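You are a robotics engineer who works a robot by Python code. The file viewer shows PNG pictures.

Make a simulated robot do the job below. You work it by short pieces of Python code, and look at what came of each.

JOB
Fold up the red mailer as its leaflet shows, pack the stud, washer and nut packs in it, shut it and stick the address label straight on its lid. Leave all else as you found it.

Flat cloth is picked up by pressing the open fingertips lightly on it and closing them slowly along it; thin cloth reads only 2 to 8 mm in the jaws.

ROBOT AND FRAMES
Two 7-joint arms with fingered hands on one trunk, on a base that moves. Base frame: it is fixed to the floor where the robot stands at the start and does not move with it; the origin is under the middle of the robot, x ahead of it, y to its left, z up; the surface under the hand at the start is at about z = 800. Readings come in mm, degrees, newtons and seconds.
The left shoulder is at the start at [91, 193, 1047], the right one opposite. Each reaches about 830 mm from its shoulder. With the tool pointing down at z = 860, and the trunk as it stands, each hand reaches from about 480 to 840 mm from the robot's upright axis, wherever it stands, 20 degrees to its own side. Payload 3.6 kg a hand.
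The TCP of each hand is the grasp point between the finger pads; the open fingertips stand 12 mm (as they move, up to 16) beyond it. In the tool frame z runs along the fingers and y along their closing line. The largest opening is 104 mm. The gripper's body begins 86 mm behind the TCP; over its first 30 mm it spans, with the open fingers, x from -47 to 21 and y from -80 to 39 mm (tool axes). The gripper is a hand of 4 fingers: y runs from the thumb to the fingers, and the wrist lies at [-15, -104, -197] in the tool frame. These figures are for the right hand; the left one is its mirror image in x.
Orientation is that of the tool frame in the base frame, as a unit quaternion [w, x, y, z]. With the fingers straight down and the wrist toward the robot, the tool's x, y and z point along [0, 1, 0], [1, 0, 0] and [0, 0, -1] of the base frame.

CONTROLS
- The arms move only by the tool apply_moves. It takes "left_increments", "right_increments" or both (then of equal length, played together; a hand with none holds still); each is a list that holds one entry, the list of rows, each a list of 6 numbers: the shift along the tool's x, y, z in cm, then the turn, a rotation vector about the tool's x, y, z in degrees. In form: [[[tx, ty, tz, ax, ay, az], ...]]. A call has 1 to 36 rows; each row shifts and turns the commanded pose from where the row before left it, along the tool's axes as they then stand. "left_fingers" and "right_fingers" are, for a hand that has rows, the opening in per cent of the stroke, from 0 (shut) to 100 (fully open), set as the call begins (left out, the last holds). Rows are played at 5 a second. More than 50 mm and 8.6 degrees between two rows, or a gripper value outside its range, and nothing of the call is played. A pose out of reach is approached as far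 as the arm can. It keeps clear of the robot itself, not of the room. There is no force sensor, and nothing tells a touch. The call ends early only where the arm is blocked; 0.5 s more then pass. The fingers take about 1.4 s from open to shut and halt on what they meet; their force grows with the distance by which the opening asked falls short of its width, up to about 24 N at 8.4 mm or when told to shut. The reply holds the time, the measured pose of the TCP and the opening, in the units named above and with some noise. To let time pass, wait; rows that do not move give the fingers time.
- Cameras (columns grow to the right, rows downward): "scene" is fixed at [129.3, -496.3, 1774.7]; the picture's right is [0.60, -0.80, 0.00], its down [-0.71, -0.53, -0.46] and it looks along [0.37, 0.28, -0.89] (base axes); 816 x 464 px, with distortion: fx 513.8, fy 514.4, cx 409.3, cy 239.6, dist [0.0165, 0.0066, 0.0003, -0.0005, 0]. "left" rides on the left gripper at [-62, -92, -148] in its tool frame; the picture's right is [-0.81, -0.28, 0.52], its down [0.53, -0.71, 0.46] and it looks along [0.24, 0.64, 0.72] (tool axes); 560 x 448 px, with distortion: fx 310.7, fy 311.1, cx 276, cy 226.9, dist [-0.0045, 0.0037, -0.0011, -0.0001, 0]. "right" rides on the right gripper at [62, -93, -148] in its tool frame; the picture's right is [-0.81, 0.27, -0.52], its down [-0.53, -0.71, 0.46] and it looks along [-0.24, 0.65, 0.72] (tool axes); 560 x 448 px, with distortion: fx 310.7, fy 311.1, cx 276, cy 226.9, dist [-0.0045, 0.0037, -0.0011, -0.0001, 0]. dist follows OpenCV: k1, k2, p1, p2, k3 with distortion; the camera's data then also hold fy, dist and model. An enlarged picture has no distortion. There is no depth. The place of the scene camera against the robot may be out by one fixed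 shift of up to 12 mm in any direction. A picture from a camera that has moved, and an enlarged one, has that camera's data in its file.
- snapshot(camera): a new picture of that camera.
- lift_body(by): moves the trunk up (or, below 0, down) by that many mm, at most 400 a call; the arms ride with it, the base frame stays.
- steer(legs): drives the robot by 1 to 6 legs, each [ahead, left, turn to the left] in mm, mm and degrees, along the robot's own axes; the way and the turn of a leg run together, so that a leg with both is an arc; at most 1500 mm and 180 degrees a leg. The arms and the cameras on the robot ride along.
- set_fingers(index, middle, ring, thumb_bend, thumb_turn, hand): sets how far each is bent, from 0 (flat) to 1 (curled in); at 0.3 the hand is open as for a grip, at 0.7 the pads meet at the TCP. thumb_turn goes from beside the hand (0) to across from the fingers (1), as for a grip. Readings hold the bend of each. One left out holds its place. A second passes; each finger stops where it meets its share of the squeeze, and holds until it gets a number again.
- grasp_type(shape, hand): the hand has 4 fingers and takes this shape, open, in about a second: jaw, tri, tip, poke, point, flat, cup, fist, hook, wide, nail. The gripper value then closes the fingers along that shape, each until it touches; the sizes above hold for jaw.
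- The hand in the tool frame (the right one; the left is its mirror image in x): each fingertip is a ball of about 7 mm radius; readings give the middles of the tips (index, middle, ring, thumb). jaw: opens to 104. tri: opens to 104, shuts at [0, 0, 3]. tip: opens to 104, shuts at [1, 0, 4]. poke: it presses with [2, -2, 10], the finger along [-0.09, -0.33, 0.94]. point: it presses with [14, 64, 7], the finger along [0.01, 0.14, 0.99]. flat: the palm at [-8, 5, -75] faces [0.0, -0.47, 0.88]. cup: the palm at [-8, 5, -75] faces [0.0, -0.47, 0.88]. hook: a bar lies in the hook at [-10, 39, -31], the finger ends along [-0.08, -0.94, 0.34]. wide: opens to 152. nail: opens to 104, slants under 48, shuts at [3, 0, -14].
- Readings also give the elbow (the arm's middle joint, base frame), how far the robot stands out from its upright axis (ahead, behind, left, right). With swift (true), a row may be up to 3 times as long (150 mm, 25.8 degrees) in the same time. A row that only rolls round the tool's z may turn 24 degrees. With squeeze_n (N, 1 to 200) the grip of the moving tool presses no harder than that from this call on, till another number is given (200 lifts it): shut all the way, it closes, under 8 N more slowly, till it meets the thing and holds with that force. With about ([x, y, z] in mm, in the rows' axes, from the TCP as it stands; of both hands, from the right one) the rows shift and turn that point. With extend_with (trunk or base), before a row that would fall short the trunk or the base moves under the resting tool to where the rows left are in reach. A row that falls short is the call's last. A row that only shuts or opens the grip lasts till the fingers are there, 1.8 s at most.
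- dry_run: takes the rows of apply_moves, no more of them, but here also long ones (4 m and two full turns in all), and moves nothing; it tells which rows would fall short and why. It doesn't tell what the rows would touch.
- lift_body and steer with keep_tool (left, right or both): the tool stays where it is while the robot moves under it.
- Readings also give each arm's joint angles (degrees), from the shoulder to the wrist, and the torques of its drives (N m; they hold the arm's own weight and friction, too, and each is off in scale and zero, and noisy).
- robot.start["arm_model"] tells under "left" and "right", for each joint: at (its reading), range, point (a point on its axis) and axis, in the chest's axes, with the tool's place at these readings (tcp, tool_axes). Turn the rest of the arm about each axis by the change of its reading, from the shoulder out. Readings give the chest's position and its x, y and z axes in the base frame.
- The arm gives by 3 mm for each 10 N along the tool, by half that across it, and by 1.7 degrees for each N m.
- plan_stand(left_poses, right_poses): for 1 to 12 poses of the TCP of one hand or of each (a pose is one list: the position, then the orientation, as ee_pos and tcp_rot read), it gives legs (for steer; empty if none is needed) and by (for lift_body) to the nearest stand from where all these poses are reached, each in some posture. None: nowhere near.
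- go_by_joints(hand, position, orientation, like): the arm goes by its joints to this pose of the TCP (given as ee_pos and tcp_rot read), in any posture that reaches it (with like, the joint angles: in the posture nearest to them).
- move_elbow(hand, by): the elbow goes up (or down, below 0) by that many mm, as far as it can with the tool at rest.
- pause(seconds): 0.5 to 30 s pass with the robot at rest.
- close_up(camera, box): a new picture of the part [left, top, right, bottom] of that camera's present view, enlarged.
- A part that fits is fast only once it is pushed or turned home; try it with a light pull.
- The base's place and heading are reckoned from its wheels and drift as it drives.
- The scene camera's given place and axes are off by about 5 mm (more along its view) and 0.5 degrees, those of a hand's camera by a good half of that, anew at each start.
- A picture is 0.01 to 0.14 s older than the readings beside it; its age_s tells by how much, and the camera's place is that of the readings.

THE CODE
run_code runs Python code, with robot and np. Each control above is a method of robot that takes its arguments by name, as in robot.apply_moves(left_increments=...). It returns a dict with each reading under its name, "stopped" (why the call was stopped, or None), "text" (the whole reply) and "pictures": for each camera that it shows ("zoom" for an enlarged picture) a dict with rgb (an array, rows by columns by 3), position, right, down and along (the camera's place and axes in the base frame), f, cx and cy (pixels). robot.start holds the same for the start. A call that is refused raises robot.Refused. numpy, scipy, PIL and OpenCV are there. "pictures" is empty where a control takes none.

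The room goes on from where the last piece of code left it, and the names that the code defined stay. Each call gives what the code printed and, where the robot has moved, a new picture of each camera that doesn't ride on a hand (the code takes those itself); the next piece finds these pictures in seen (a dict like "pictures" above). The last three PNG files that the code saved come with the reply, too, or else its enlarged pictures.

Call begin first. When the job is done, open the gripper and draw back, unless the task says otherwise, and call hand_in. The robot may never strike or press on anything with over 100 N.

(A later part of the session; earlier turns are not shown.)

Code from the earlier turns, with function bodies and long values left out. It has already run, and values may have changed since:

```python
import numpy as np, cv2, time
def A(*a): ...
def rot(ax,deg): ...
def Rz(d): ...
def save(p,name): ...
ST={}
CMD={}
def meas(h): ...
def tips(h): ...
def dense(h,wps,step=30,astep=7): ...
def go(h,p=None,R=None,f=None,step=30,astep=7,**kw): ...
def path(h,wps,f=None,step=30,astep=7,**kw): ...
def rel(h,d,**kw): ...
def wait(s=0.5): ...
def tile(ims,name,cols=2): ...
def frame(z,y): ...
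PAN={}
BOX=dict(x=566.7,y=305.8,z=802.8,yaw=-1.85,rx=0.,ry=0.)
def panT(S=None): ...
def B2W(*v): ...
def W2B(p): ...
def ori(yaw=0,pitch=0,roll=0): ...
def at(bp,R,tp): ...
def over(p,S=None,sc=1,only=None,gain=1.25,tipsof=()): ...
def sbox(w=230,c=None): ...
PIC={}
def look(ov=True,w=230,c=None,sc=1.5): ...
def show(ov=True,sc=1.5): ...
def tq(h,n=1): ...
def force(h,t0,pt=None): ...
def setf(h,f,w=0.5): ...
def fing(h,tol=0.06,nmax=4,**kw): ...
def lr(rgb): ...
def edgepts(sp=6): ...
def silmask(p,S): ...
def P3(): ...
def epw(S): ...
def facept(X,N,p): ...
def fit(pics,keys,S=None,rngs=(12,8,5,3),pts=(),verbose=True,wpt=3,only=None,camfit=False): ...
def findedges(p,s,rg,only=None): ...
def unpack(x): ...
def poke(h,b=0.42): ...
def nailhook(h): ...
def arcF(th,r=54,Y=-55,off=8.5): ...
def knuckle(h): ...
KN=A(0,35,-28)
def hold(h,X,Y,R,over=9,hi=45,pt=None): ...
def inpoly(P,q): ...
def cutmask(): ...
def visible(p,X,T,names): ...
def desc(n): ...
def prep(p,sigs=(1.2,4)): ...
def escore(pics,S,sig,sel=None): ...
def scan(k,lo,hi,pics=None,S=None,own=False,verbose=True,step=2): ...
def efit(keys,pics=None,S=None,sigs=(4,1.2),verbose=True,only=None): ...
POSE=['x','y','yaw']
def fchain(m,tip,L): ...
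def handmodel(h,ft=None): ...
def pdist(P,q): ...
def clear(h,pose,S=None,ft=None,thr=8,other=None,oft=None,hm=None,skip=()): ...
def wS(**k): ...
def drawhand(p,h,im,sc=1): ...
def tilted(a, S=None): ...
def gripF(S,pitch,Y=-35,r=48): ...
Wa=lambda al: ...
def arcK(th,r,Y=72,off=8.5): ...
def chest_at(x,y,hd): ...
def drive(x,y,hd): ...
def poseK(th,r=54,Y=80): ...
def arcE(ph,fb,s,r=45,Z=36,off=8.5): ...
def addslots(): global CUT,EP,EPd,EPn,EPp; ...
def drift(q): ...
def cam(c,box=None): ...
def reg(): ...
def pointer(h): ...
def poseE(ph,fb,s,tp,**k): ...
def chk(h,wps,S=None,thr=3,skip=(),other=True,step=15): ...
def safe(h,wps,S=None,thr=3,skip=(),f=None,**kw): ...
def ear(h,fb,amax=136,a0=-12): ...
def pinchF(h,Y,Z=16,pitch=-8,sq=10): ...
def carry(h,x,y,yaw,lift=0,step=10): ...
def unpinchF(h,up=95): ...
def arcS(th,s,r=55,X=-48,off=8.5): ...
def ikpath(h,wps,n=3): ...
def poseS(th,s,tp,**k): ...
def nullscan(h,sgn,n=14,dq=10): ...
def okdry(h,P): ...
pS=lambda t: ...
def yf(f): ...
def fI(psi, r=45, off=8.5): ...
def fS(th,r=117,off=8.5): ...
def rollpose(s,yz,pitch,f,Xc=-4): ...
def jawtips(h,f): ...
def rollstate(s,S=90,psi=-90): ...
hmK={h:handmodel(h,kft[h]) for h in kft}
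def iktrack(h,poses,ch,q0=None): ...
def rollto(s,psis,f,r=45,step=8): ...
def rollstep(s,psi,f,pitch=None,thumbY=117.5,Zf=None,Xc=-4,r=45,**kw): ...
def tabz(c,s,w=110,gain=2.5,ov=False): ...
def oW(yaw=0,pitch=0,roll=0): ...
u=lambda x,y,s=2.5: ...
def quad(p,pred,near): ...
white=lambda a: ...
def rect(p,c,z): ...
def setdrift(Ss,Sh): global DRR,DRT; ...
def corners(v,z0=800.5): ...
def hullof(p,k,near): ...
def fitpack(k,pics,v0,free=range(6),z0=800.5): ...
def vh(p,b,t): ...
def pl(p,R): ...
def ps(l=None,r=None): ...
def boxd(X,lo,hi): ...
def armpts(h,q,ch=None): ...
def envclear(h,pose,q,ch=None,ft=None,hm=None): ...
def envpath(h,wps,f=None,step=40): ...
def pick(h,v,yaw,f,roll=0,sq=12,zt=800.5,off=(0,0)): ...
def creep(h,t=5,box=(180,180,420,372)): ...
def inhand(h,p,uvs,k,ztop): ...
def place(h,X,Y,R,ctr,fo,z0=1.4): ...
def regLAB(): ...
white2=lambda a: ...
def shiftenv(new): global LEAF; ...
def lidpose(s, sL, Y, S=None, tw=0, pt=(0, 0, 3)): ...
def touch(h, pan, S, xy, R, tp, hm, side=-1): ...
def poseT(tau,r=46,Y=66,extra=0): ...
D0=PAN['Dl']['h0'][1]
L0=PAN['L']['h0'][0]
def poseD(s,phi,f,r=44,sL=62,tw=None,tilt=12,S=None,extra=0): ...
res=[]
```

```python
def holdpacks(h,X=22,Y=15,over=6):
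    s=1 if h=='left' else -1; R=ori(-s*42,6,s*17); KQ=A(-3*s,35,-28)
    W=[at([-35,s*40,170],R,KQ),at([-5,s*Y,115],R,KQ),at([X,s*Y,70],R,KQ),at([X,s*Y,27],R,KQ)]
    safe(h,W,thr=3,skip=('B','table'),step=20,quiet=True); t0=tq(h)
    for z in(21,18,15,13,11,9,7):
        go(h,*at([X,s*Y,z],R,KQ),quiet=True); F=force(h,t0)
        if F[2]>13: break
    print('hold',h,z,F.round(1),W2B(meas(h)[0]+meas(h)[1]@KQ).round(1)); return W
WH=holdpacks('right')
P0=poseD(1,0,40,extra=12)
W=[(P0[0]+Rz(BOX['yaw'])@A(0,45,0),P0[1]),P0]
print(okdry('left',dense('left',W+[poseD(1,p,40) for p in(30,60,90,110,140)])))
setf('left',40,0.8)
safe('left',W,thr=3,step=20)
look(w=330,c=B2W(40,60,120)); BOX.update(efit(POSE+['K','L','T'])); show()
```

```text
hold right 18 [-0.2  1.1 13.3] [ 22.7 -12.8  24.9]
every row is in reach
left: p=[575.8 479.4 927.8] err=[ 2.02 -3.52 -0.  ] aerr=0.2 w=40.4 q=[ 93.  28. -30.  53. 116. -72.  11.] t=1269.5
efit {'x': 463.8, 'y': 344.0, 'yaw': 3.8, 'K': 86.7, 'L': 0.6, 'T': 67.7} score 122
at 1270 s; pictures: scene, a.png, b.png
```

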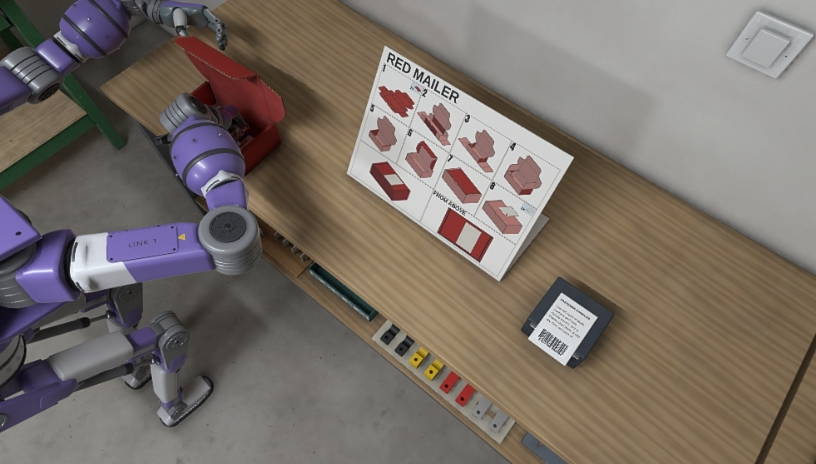

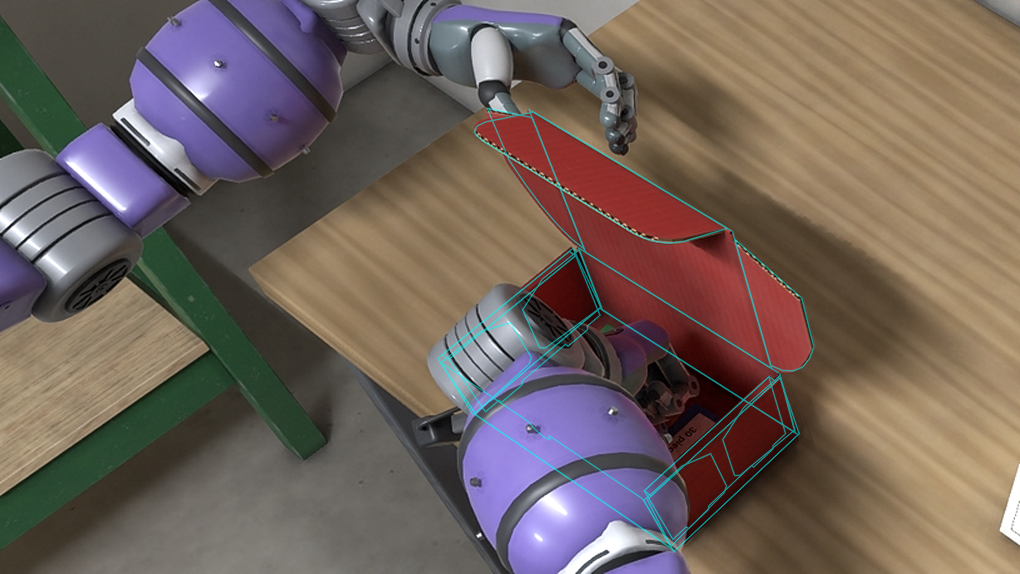

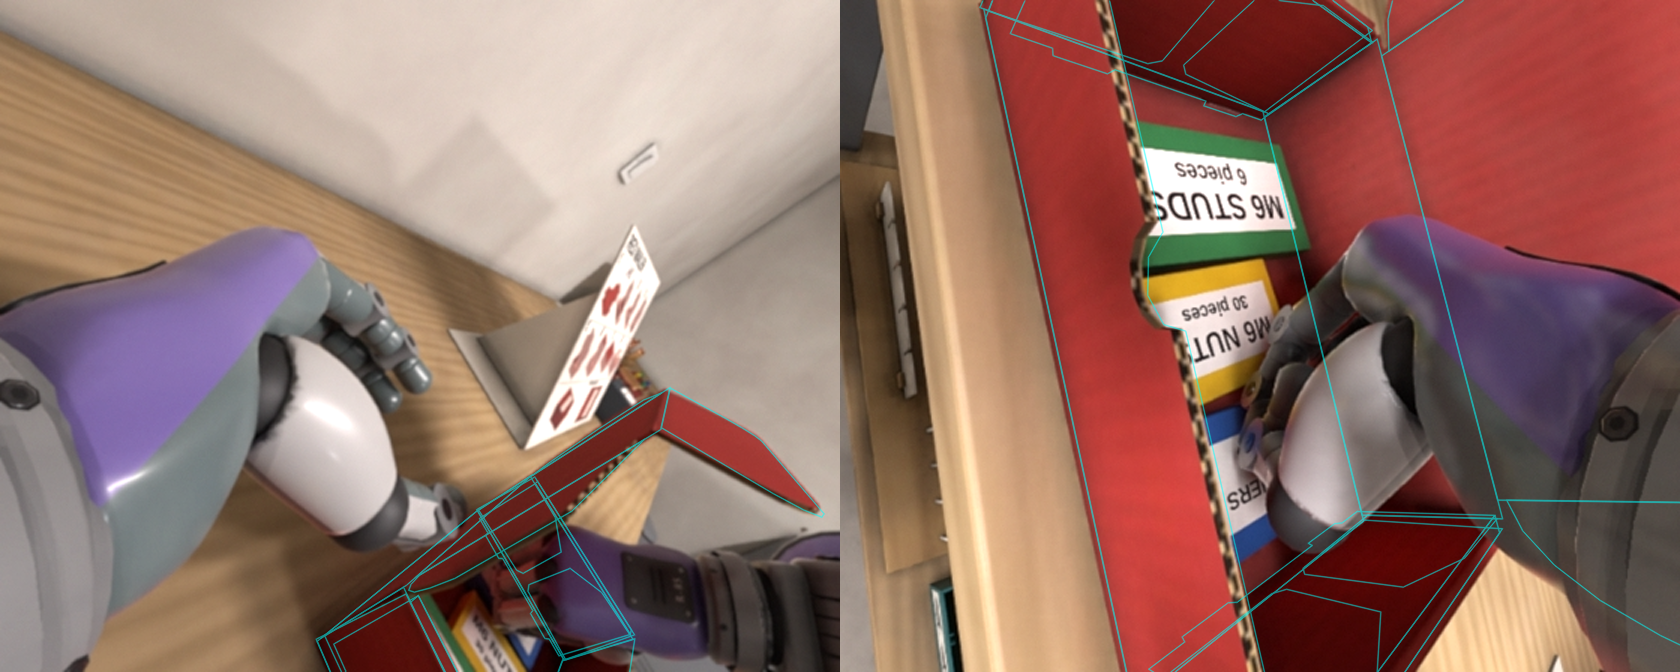

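```python
path('left',[poseD(1,p,40) for p in(0,15,30,45)],step=8)
BOX0=dict(BOX)
look(w=330,c=B2W(40,60,120)); S=scan('L',-5,25); S=scan('Dl',0,60,S=S); S=efit(['K','L','Dl'],S=S)
path('left',[poseD(1,p,40) for p in(60,75,90)],step=8)
look(w=330,c=B2W(40,60,120)); S=scan('L',-5,25); S=scan('Dl',60,110,S=S); S=efit(POSE+['K','L','Dl'],S=S)
save(over(PIC['s'],S=S,sc=1.25),'a.png'); tile([over(PIC['l'],S=S,sc=1.5),over(PIC['r'],S=S,sc=1.5)],'b.png')
```

```text
left: p=[533.8 478.3 928.9] err=[ 1.8  -0.58 -0.81] aerr=0.2 w=41.3 q=[ 78.  40. -30.  86. 111. -51.  29.] t=1271.6
scan L 15.0 score 31 median 12
scan Dl 24.5 score 12 median 5
efit {'K': 93.0, 'L': 7.0, 'Dl': 17.0} score 84
left: p=[516.3 456.1 931.2] err=[1.39 1.32 0.61] aerr=0.7 w=41.3 q=[ 75.  48. -37. 104.  92. -31.  55.] t=1273.5
scan L 26.5 score 25 median 10
scan Dl 78.5 score 5 median 3
efit {'x': 456.3, 'y': 341.5, 'yaw': 5.3, 'K': 91.0, 'L': 17.5, 'Dl': 67.2} score 61
at 1273 s; pictures: scene, a.png, b.png
```

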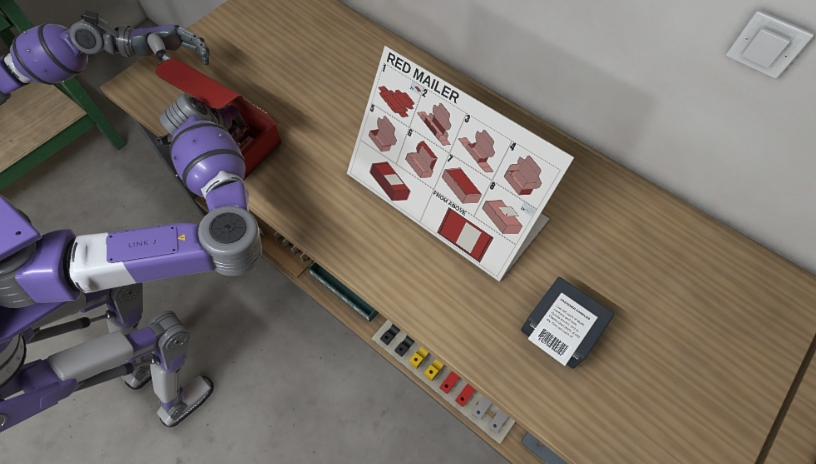

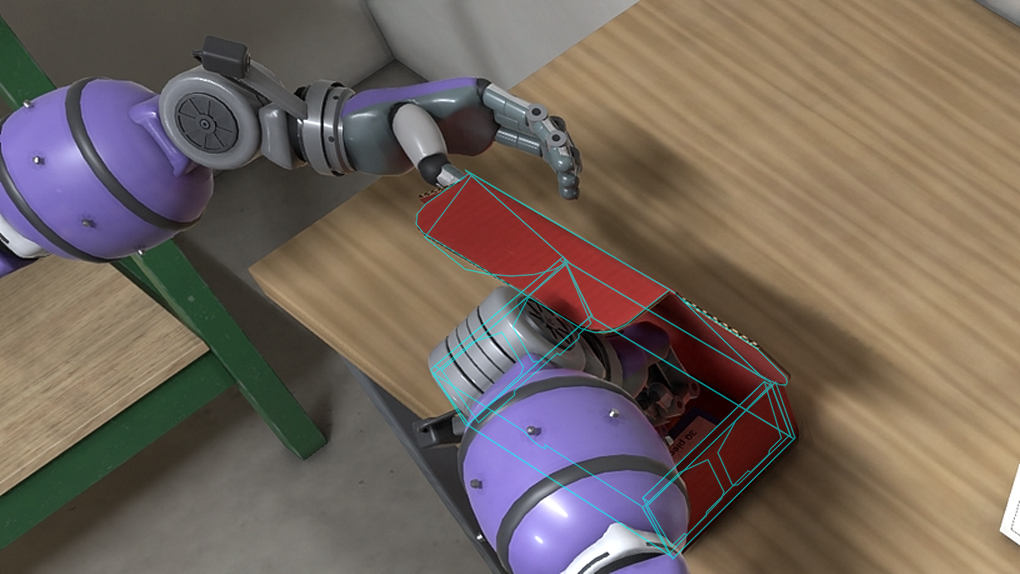

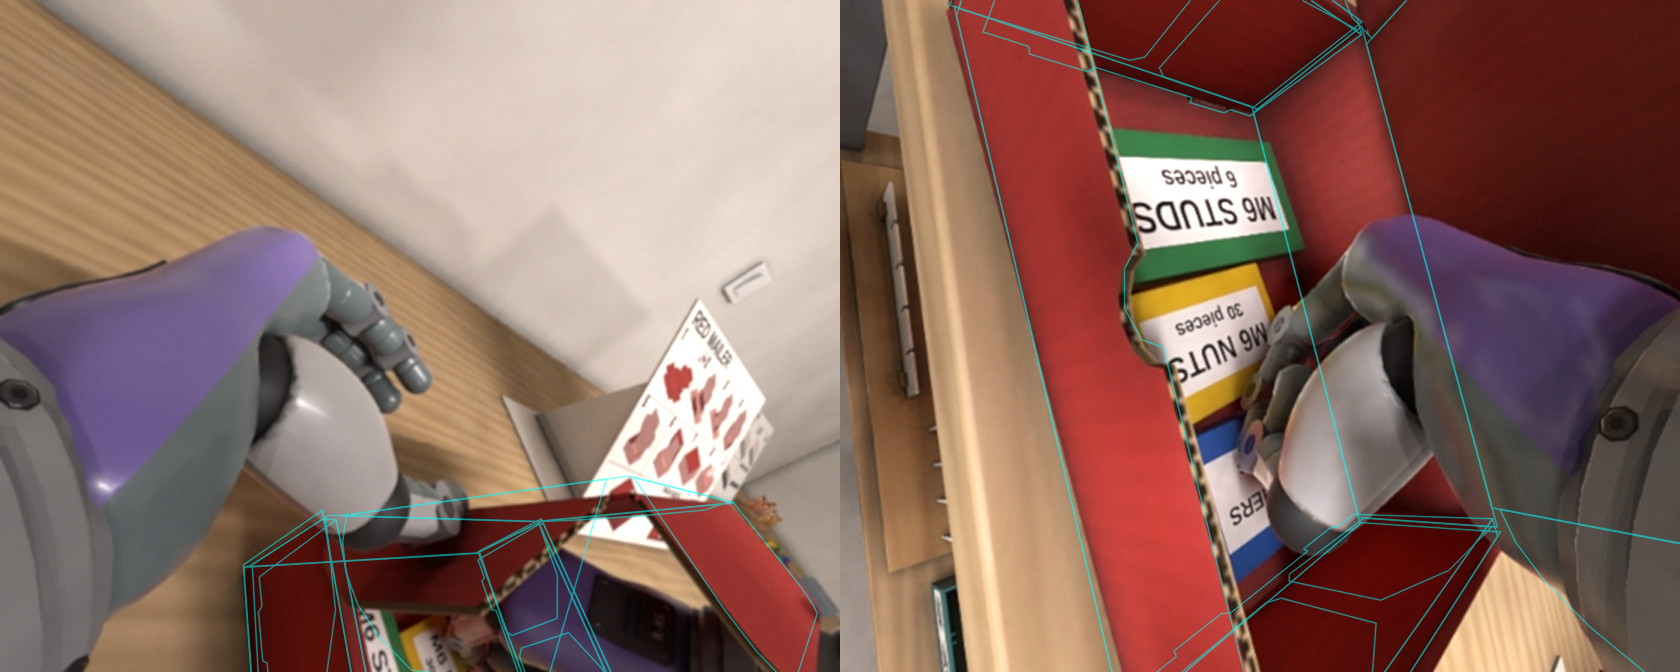

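```python
path('left',[poseD(1,p,40) for p in(75,60,45,30,15)]+[poseD(1,5,40,extra=8)],step=12)
look(w=330,c=B2W(40,60,120)); S=scan('L',-5,25); S=efit(POSE+['K','L'],S=S); S=scan('Dl',-5,60,S=S); S=efit(POSE+['K','L','Dl','T'],S=S); BOX.update(S); show()
```

```text
left: p=[567.8 483.6 928.1] err=[-0.43 -0.89  0.12] aerr=0.1 w=42.1 q=[ 91.  30. -32.  58. 118. -69.  13.] t=1275.5
scan L 12.0 score 45 median 18
efit {'x': 455.9, 'y': 343.4, 'yaw': 5.2, 'K': 86.5, 'L': 9.8} score 80
scan Dl 21.5 score 10 median 4
efit {'x': 456.1, 'y': 339.9, 'yaw': 6.2, 'K': 88.8, 'L': 7.9, 'Dl': 13.3, 'T': 62.8} score 122
at 1275 s; pictures: scene, a.png, b.png
```

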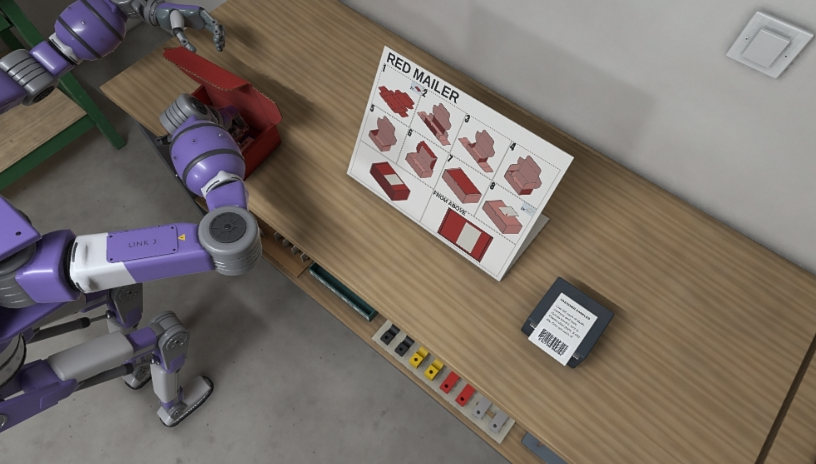

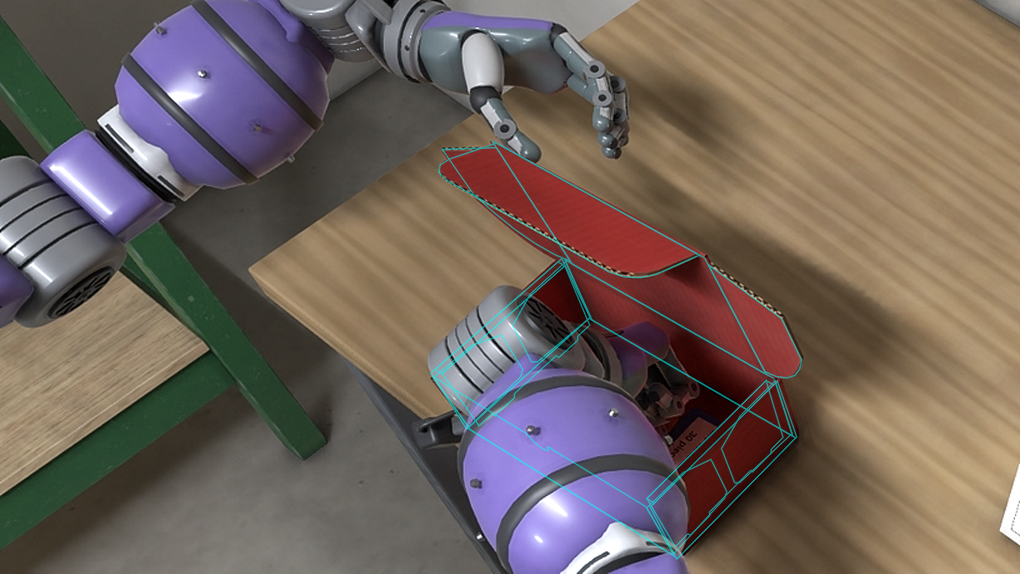

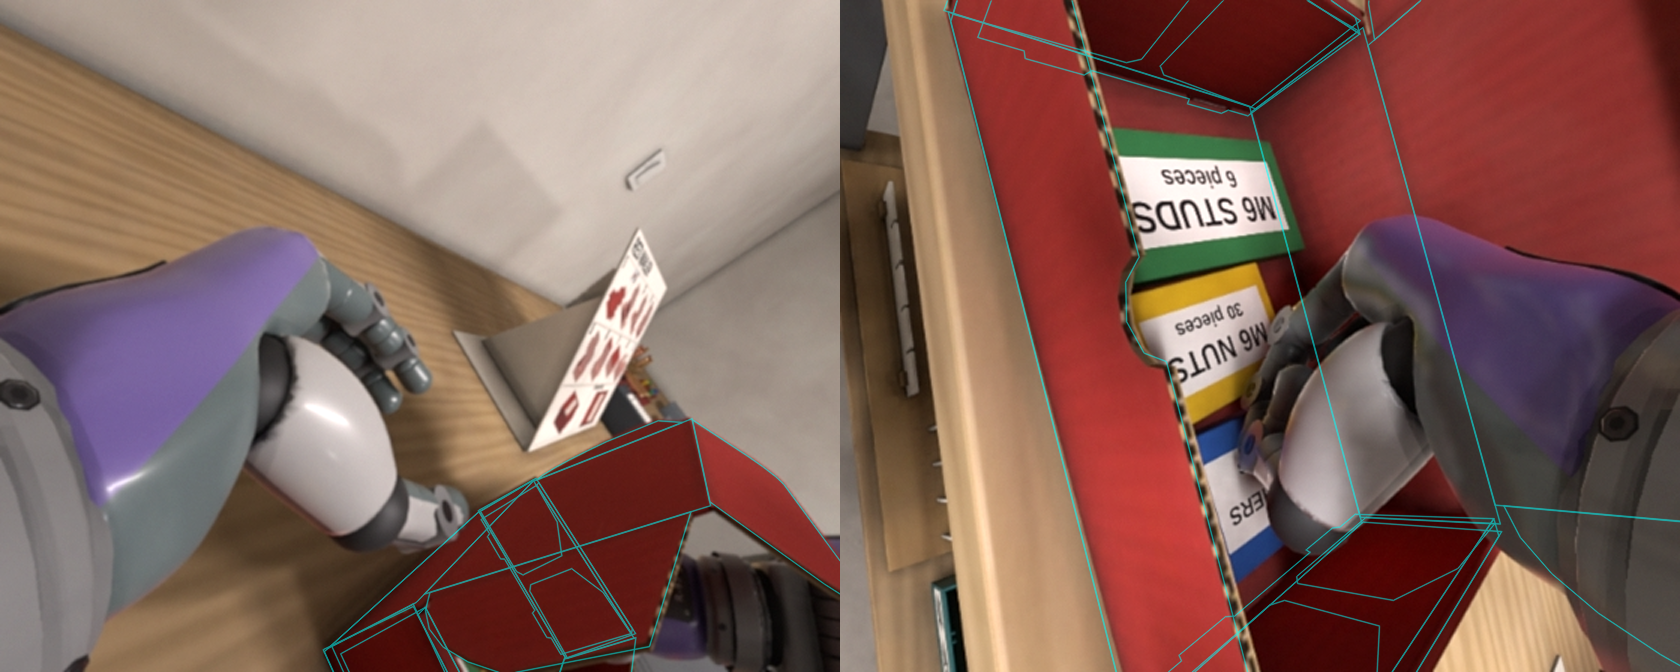

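```python
t0=tq('right'); rel('right',(0,0,-4),quiet=True); print(force('right',t0).round(1))
def leanS(phi,base):
    S=dict(base); S['K']=np.interp(phi,[10,25,85,100],[base['K'],91,91,base['K']]); S['L']=base['L']+np.interp(phi,[12,37,50,70,90,100],[0,13,12,8,2,0]); return S
BASE=dict(BOX)
def pD(s,phi,f=40,**k): return poseD(s,phi,f,r=45,sL=56,S=leanS(phi,BASE),**k)
for phi in(13,25,37,50,70,90,110): print(phi,W2B(pD(1,phi)[0]).round(),clear('left',pD(1,phi),dict(leanS(phi,BASE),Dl=phi),thr=6,other=meas('right'),skip=('Dl',)))
path('left',[pD(1,10,extra=6),pD(1,13),pD(1,25),pD(1,37),pD(1,50)],step=8)
def meaD(s,phi):
    n='Dl' if s>0 else 'Dr'; look(w=330,c=B2W(40,s*60,120)); S=dict(leanS(phi,BASE)); S[n]=phi
    S=scan('L',S['L']-12,S['L']+12,S=S,verbose=False); S=scan(n,phi-25,phi+20,S=S,verbose=False); S=efit(POSE+['K','L',n],S=S)
    save(over(PIC['s'],S=S,sc=1.25),'a.png'); tile([over(PIC['l'],S=S,sc=1.5),over(PIC['r'],S=S,sc=1.5)],'b.png')
    h='left' if s>0 else 'right'; t,Rp=panT(S)[n]; x=(tips(h)[3]-t)@Rp; print('thumb on flap: s %.0f r %.0f off %.0f'%(x[0]-L0,abs(x[1])-D0,x[2])); return S
S=meaD(1,50)
```

```text
[-0.4 -1.6  6.6]
13 [ 86. 135. 124.] {}
25 [ 66. 135. 124.] {}
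37 [ 52. 133. 121.] {}
50 [ 45. 129. 118.] {}
70 [ 39. 119. 116.] {}
90 [ 41. 107. 118.] {'L:middle3': 5.8, 'L:index3': 5.3}
110 [ 45.  92. 119.] {'L:middle3': 3.5, 'L:ring3': 3.2, 'L:index3': 4.7}
left: p=[487.4 473.  920.8] err=[ 0.46 -0.05  0.49] aerr=0.4 w=41.1 q=[ 62.  43. -22. 102. 113. -36.   7.] t=1279.0
efit {'x': 456.2, 'y': 339.5, 'yaw': 6.6, 'K': 90.6, 'L': 14.6, 'Dl': 58.5} score 82
thumb on flap: s 52 r 46 off -14
at 1279 s; pictures: scene, a.png, b.png
```

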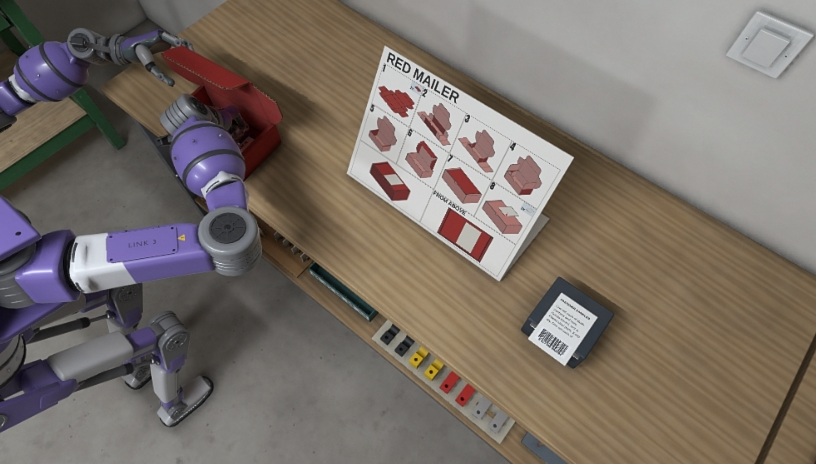

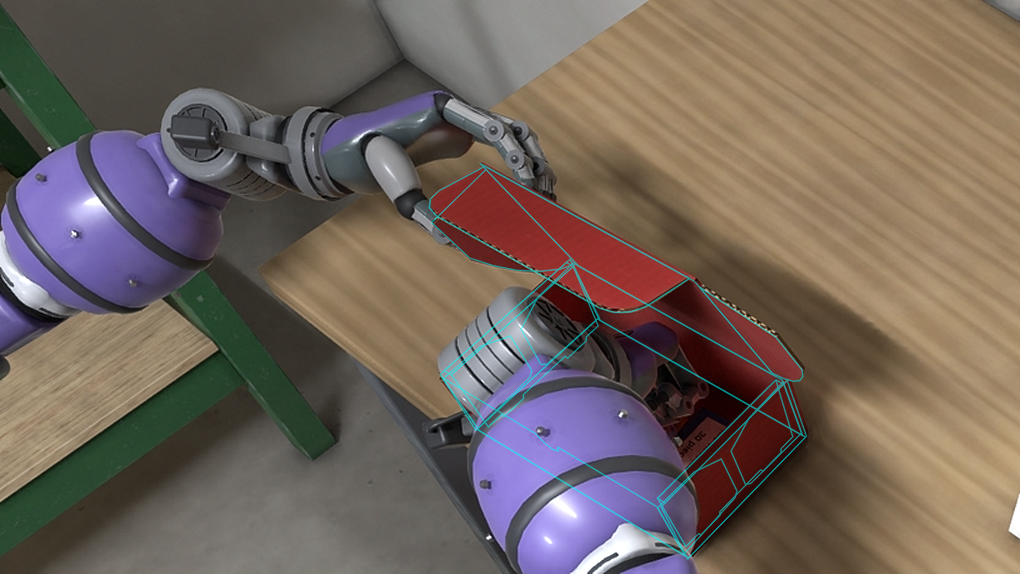

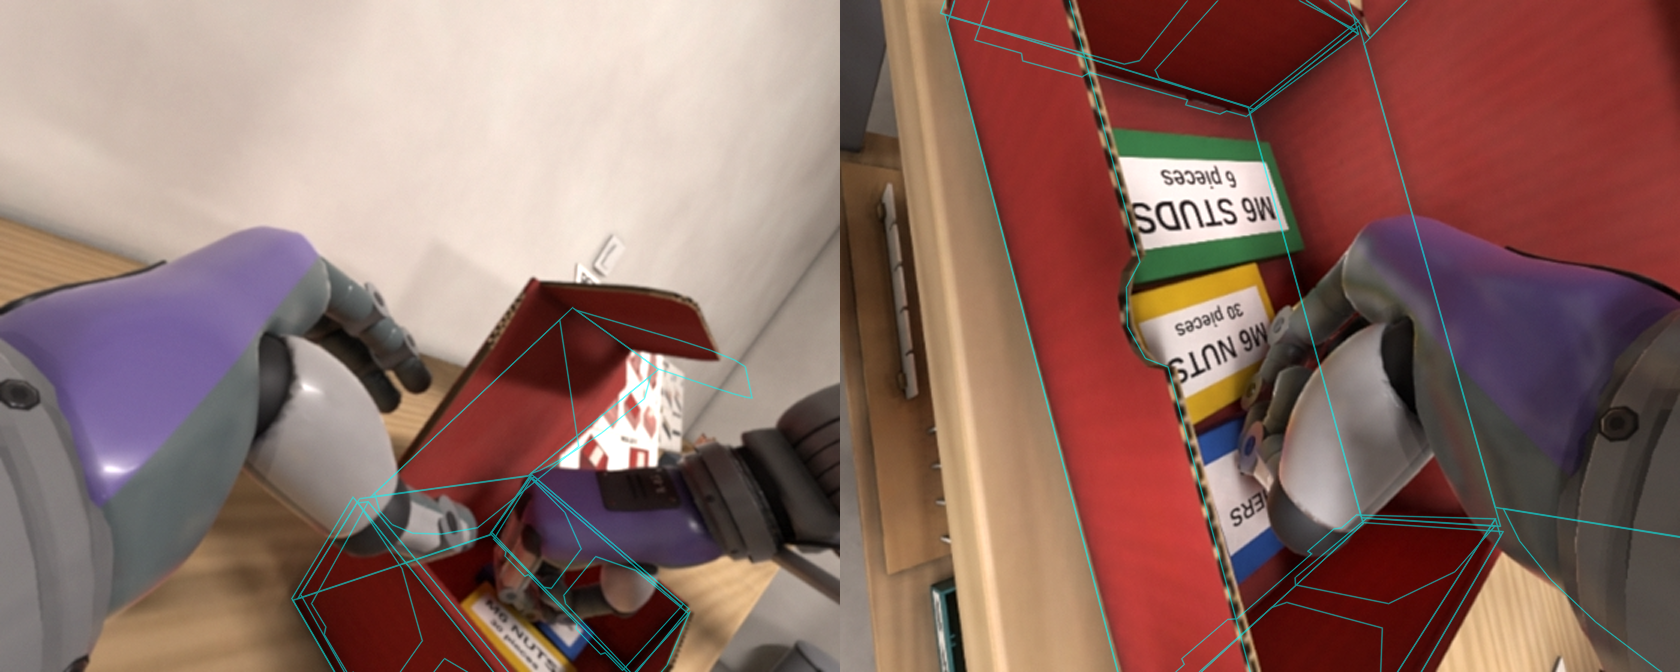

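```python
S=dict(BASE); S=scan('L',-5,25,S=S); S=scan('Dl',0,60,S=S); S=efit(POSE+['K','L','Dl','T'],S=S); BOX.update(S)
safe('left',[(CMD['left'][0]+Rz(BOX['yaw'])@A(5,45,5),None)],thr=2,step=15)
look(w=330,c=B2W(40,60,120)); BOX.update(efit(POSE+['K','L','Dl','T'])); show()
```

```text
scan L 17.0 score 44 median 22
scan Dl 62.5 score 11 median 4
efit {'x': 455.7, 'y': 340.8, 'yaw': 6.5, 'K': 88.8, 'L': 16.8, 'Dl': 61.4, 'T': 63.0} score 82
left: p=[486.9 515.9 924.9] err=[ 0.09 -2.43 -0.41] aerr=0.3 w=42.9 q=[ 60.  45. -15.  99. 119. -42.   2.] t=1280.7
efit {'x': 456.3, 'y': 335.5, 'yaw': 7.6, 'K': 90.9, 'L': 19.2, 'Dl': 65.8, 'T': 59.3} score 38
at 1281 s; pictures: scene, a.png, b.png
```

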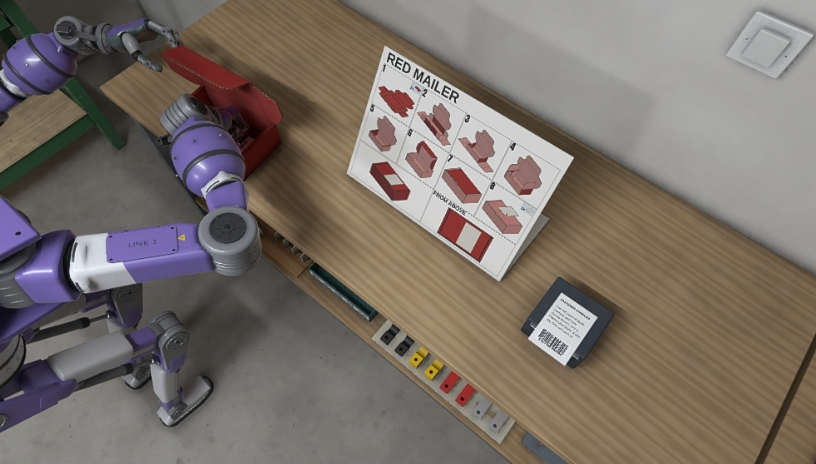

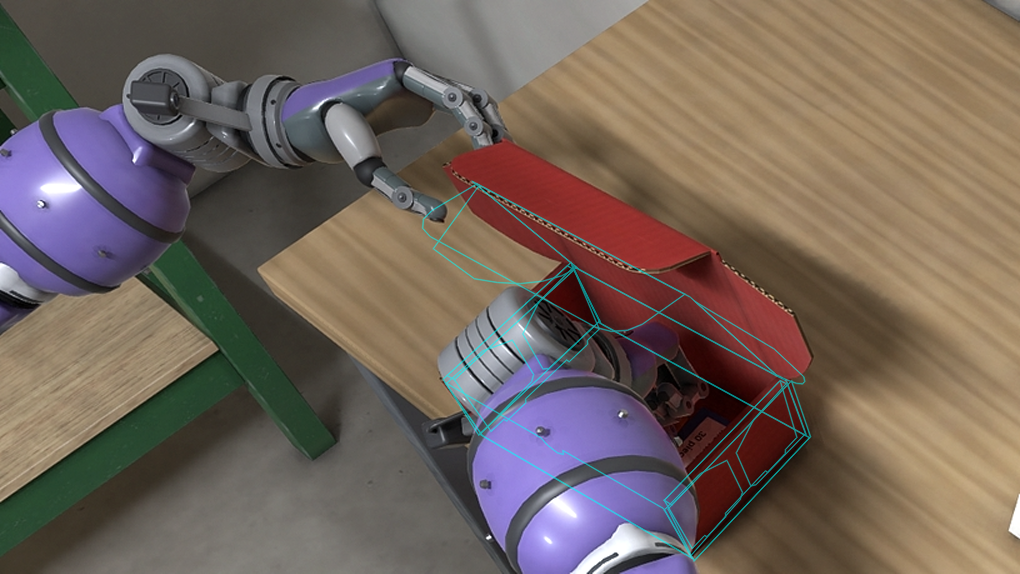

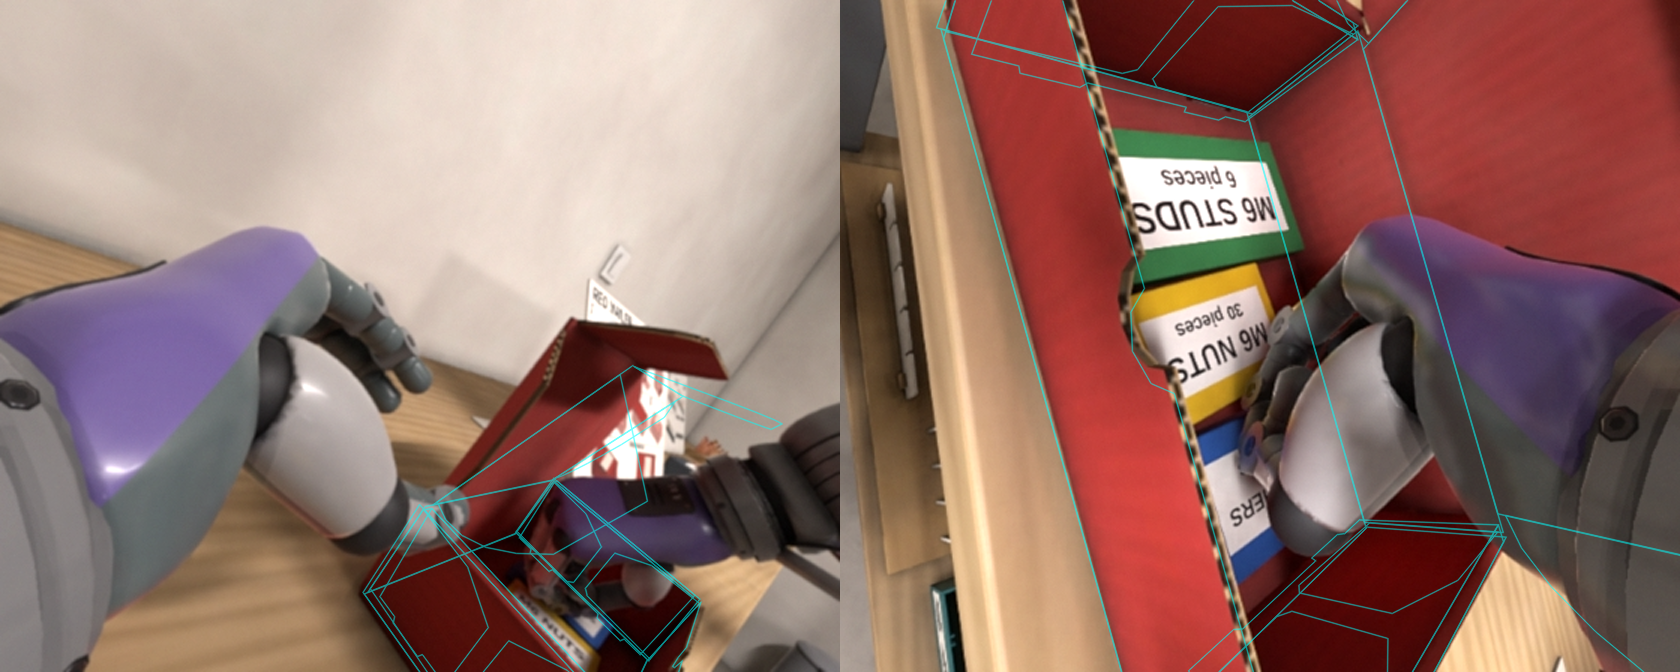

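```python
S=dict(BASE); S=scan('L',-5,25,S=S); S=scan('Dl',10,60,S=S); S=efit(POSE+['K','L','Dl','T'],S=S); BOX.update(S); show()
```

```text
scan L 7.0 score 64 median 14
scan Dl 34.0 score 21 median 6
efit {'x': 455.8, 'y': 341.1, 'yaw': 6.6, 'K': 90.9, 'L': 2.8, 'Dl': 31.0, 'T': 68.2} score 123
at 1281 s; pictures: a.png, b.png
```

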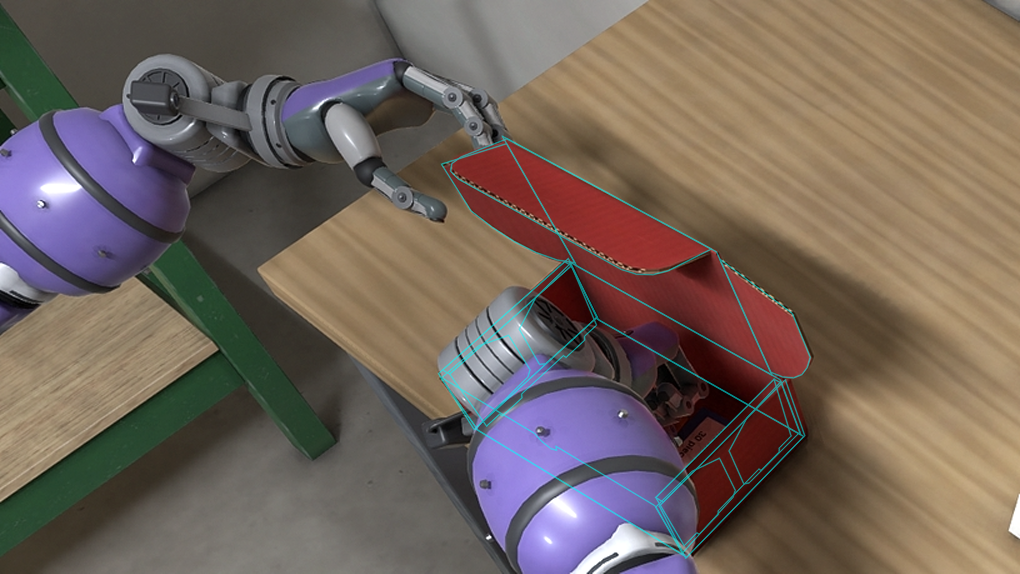

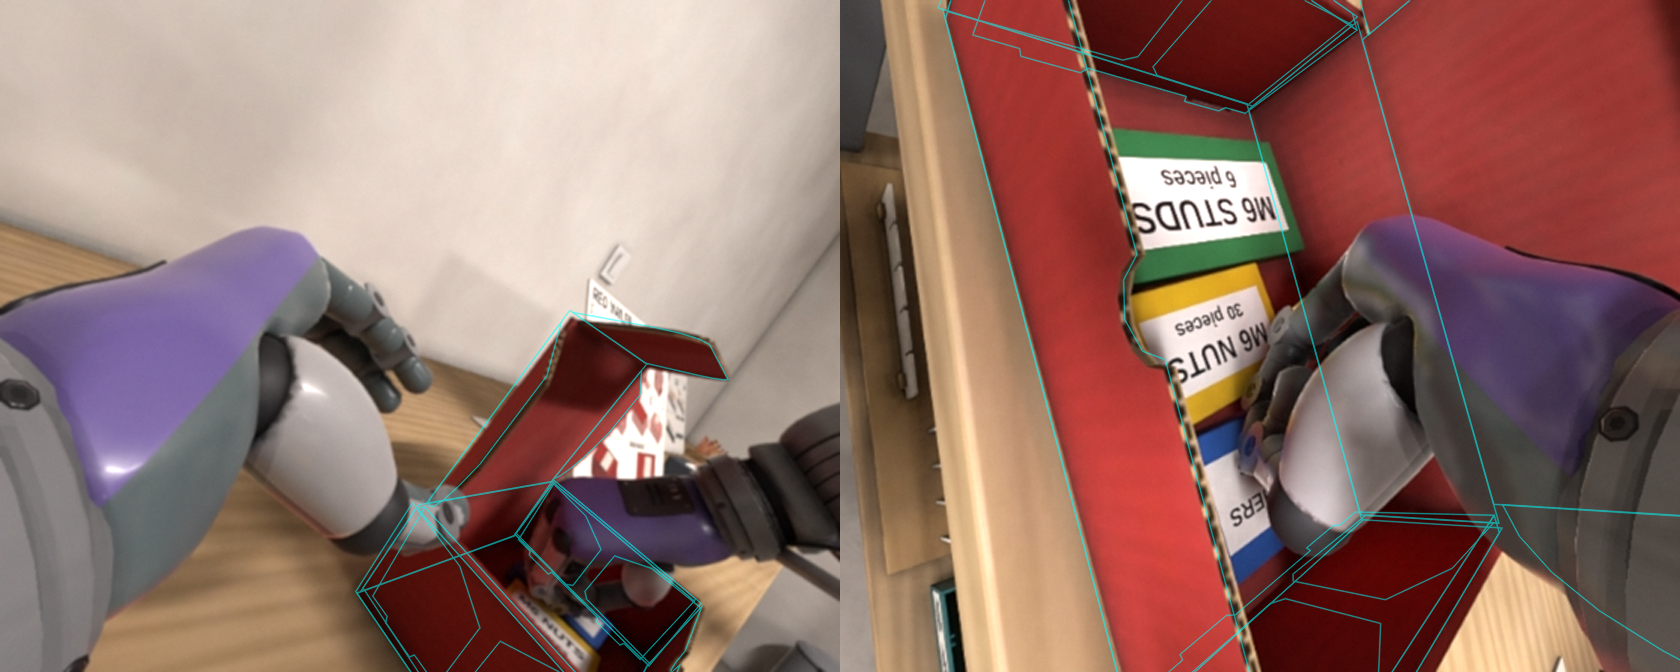

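```python
BASE=dict(BOX)
def thumbpolar(s,S):
    h='left' if s>0 else 'right'; t,Rl=panT(S)['L']; x=(tips(h)[3]-t)@Rl; d=A(s*x[1]-D0,x[2]); D=np.linalg.norm(d)
    return x[0]-L0,np.sqrt(max(D*D-72,1)),np.degrees(np.arctan2(d[1],d[0])+np.arcsin(min(8.5/D,1)))
def sweepD(s,phis,S,f=40,r=43,sL=66):
    h='left' if s>0 else 'right'; n='Dl' if s>0 else 'Dr'; S=dict(S)
    for phi in phis:
        go(h,*poseD(s,phi,f,r=r,sL=sL,S=S),f=f,step=8,quiet=True)
        PIC['s']=cam('scene',sbox(330,B2W(40,s*60,120))); PIC[h[0]]=cam(h); pp=[PIC['s'],PIC[h[0]]]
        S[n]=phi; S=scan('L',S['L']-6,S['L']+10,S=S,pics=pp,verbose=False,step=1)
        a=thumbpolar(s,S); S[n]=a[2]; print('cmd',phi,'L %.1f'%S['L'],'thumb s %.0f r %.0f phi %.0f'%a)
        if a[1]>51 or a[1]<25: print('stop'); break
    return S
P0=poseD(1,31,40,r=43,sL=66,extra=10)
safe('left',[(P0[0]+Rz(BOX['yaw'])@A(0,45,0),P0[1]),P0],thr=2,step=20)
S=sweepD(1,[40,50,60,68,76,84,92],BASE)
look(w=330,c=B2W(40,60,120)); save(over(PIC['s'],S=S,sc=1.25),'a.png'); tile([over(PIC['l'],S=S,sc=1.5),over(PIC['r'],S=S,sc=1.5)],'b.png')
```

```text
left: p=[522.4 486.4 934.9] err=[-0.19 -0.92 -0.47] aerr=0.2 w=42.9 q=[ 77.  43. -29.  89. 115. -49.  22.] t=1282.2
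cmd 40 L 4.5 thumb s 66 r 39 phi 39
cmd 50 L 6.8 thumb s 64 r 39 phi 50
cmd 60 L 8.5 thumb s 65 r 40 phi 61
cmd 68 L 10.0 thumb s 67 r 41 phi 67
cmd 76 L 11.3 thumb s 68 r 42 phi 79
cmd 84 L 9.8 thumb s 66 r 44 phi 85
cmd 92 L 7.5 thumb s 64 r 47 phi 94
at 1288 s; pictures: scene, a.png, b.png
```

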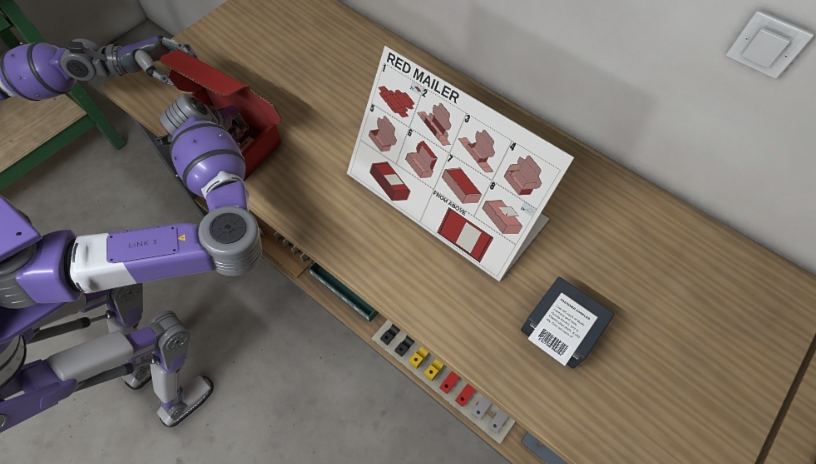

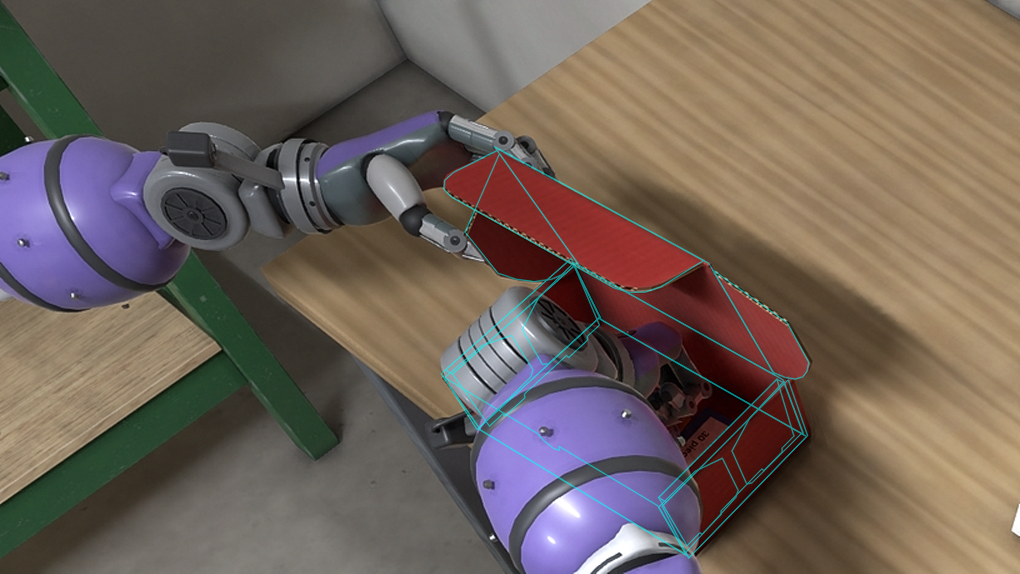

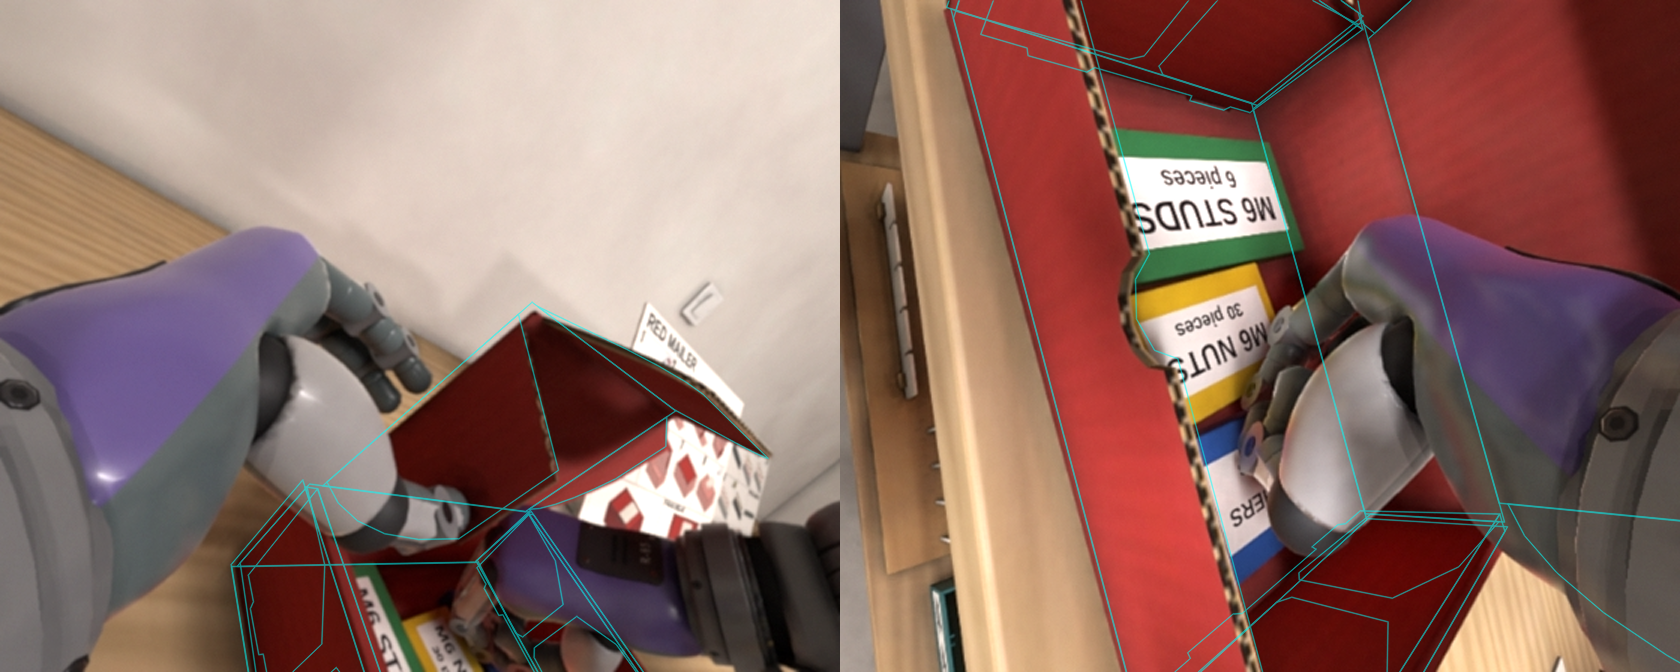

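```python
SB=dict(BASE); SB['L']=BASE['L']+2
def pinchD(s,SB,seq):
    h='left' if s>0 else 'right'; n='Dl' if s>0 else 'Dr'
    for phis,f in seq:
        path(h,[poseD(s,p,f,r=41,sL=66,S=SB) for p in phis],f=f,step=5,quiet=True); wait(0.5)
        PIC['s']=cam('scene',sbox(330,B2W(40,s*60,120))); PIC[h[0]]=cam(h); pp=[PIC['s'],PIC[h[0]]]
        S=dict(SB); S[n]=phis[-1]; S=scan('L',S['L']-8,S['L']+8,S=S,pics=pp,verbose=False,step=1); a=thumbpolar(s,S); S=scan(n,a[2]-16,a[2]+16,S=S,pics=pp,verbose=False)
        print(phis[-1],f,'w',ST[h+'_grip_width'],'L %.1f D %.1f'%(S['L'],S[n]),'thumb s %.0f r %.0f phi %.0f'%a)
    return S
S=pinchD(1,SB,[((100,107),40),((114,121),33),((128,134),29)])
save(over(PIC['s'],S=S,sc=1.25),'a.png'); tile([over(PIC['l'],S=S,sc=1.5,gain=1.6),over(PIC['l'],only=['none'],sc=1.5,gain=2)],'b.png')
```

```text
107 40 w 41.0 L 1.3 D 106.7 thumb s 61 r 48 phi 107
121 33 w 28.3 L 7.3 D 124.2 thumb s 69 r 33 phi 126
134 29 w 30.3 L 4.8 D 131.1 thumb s 65 r 43 phi 135
at 1293 s; pictures: scene, a.png, b.png
```

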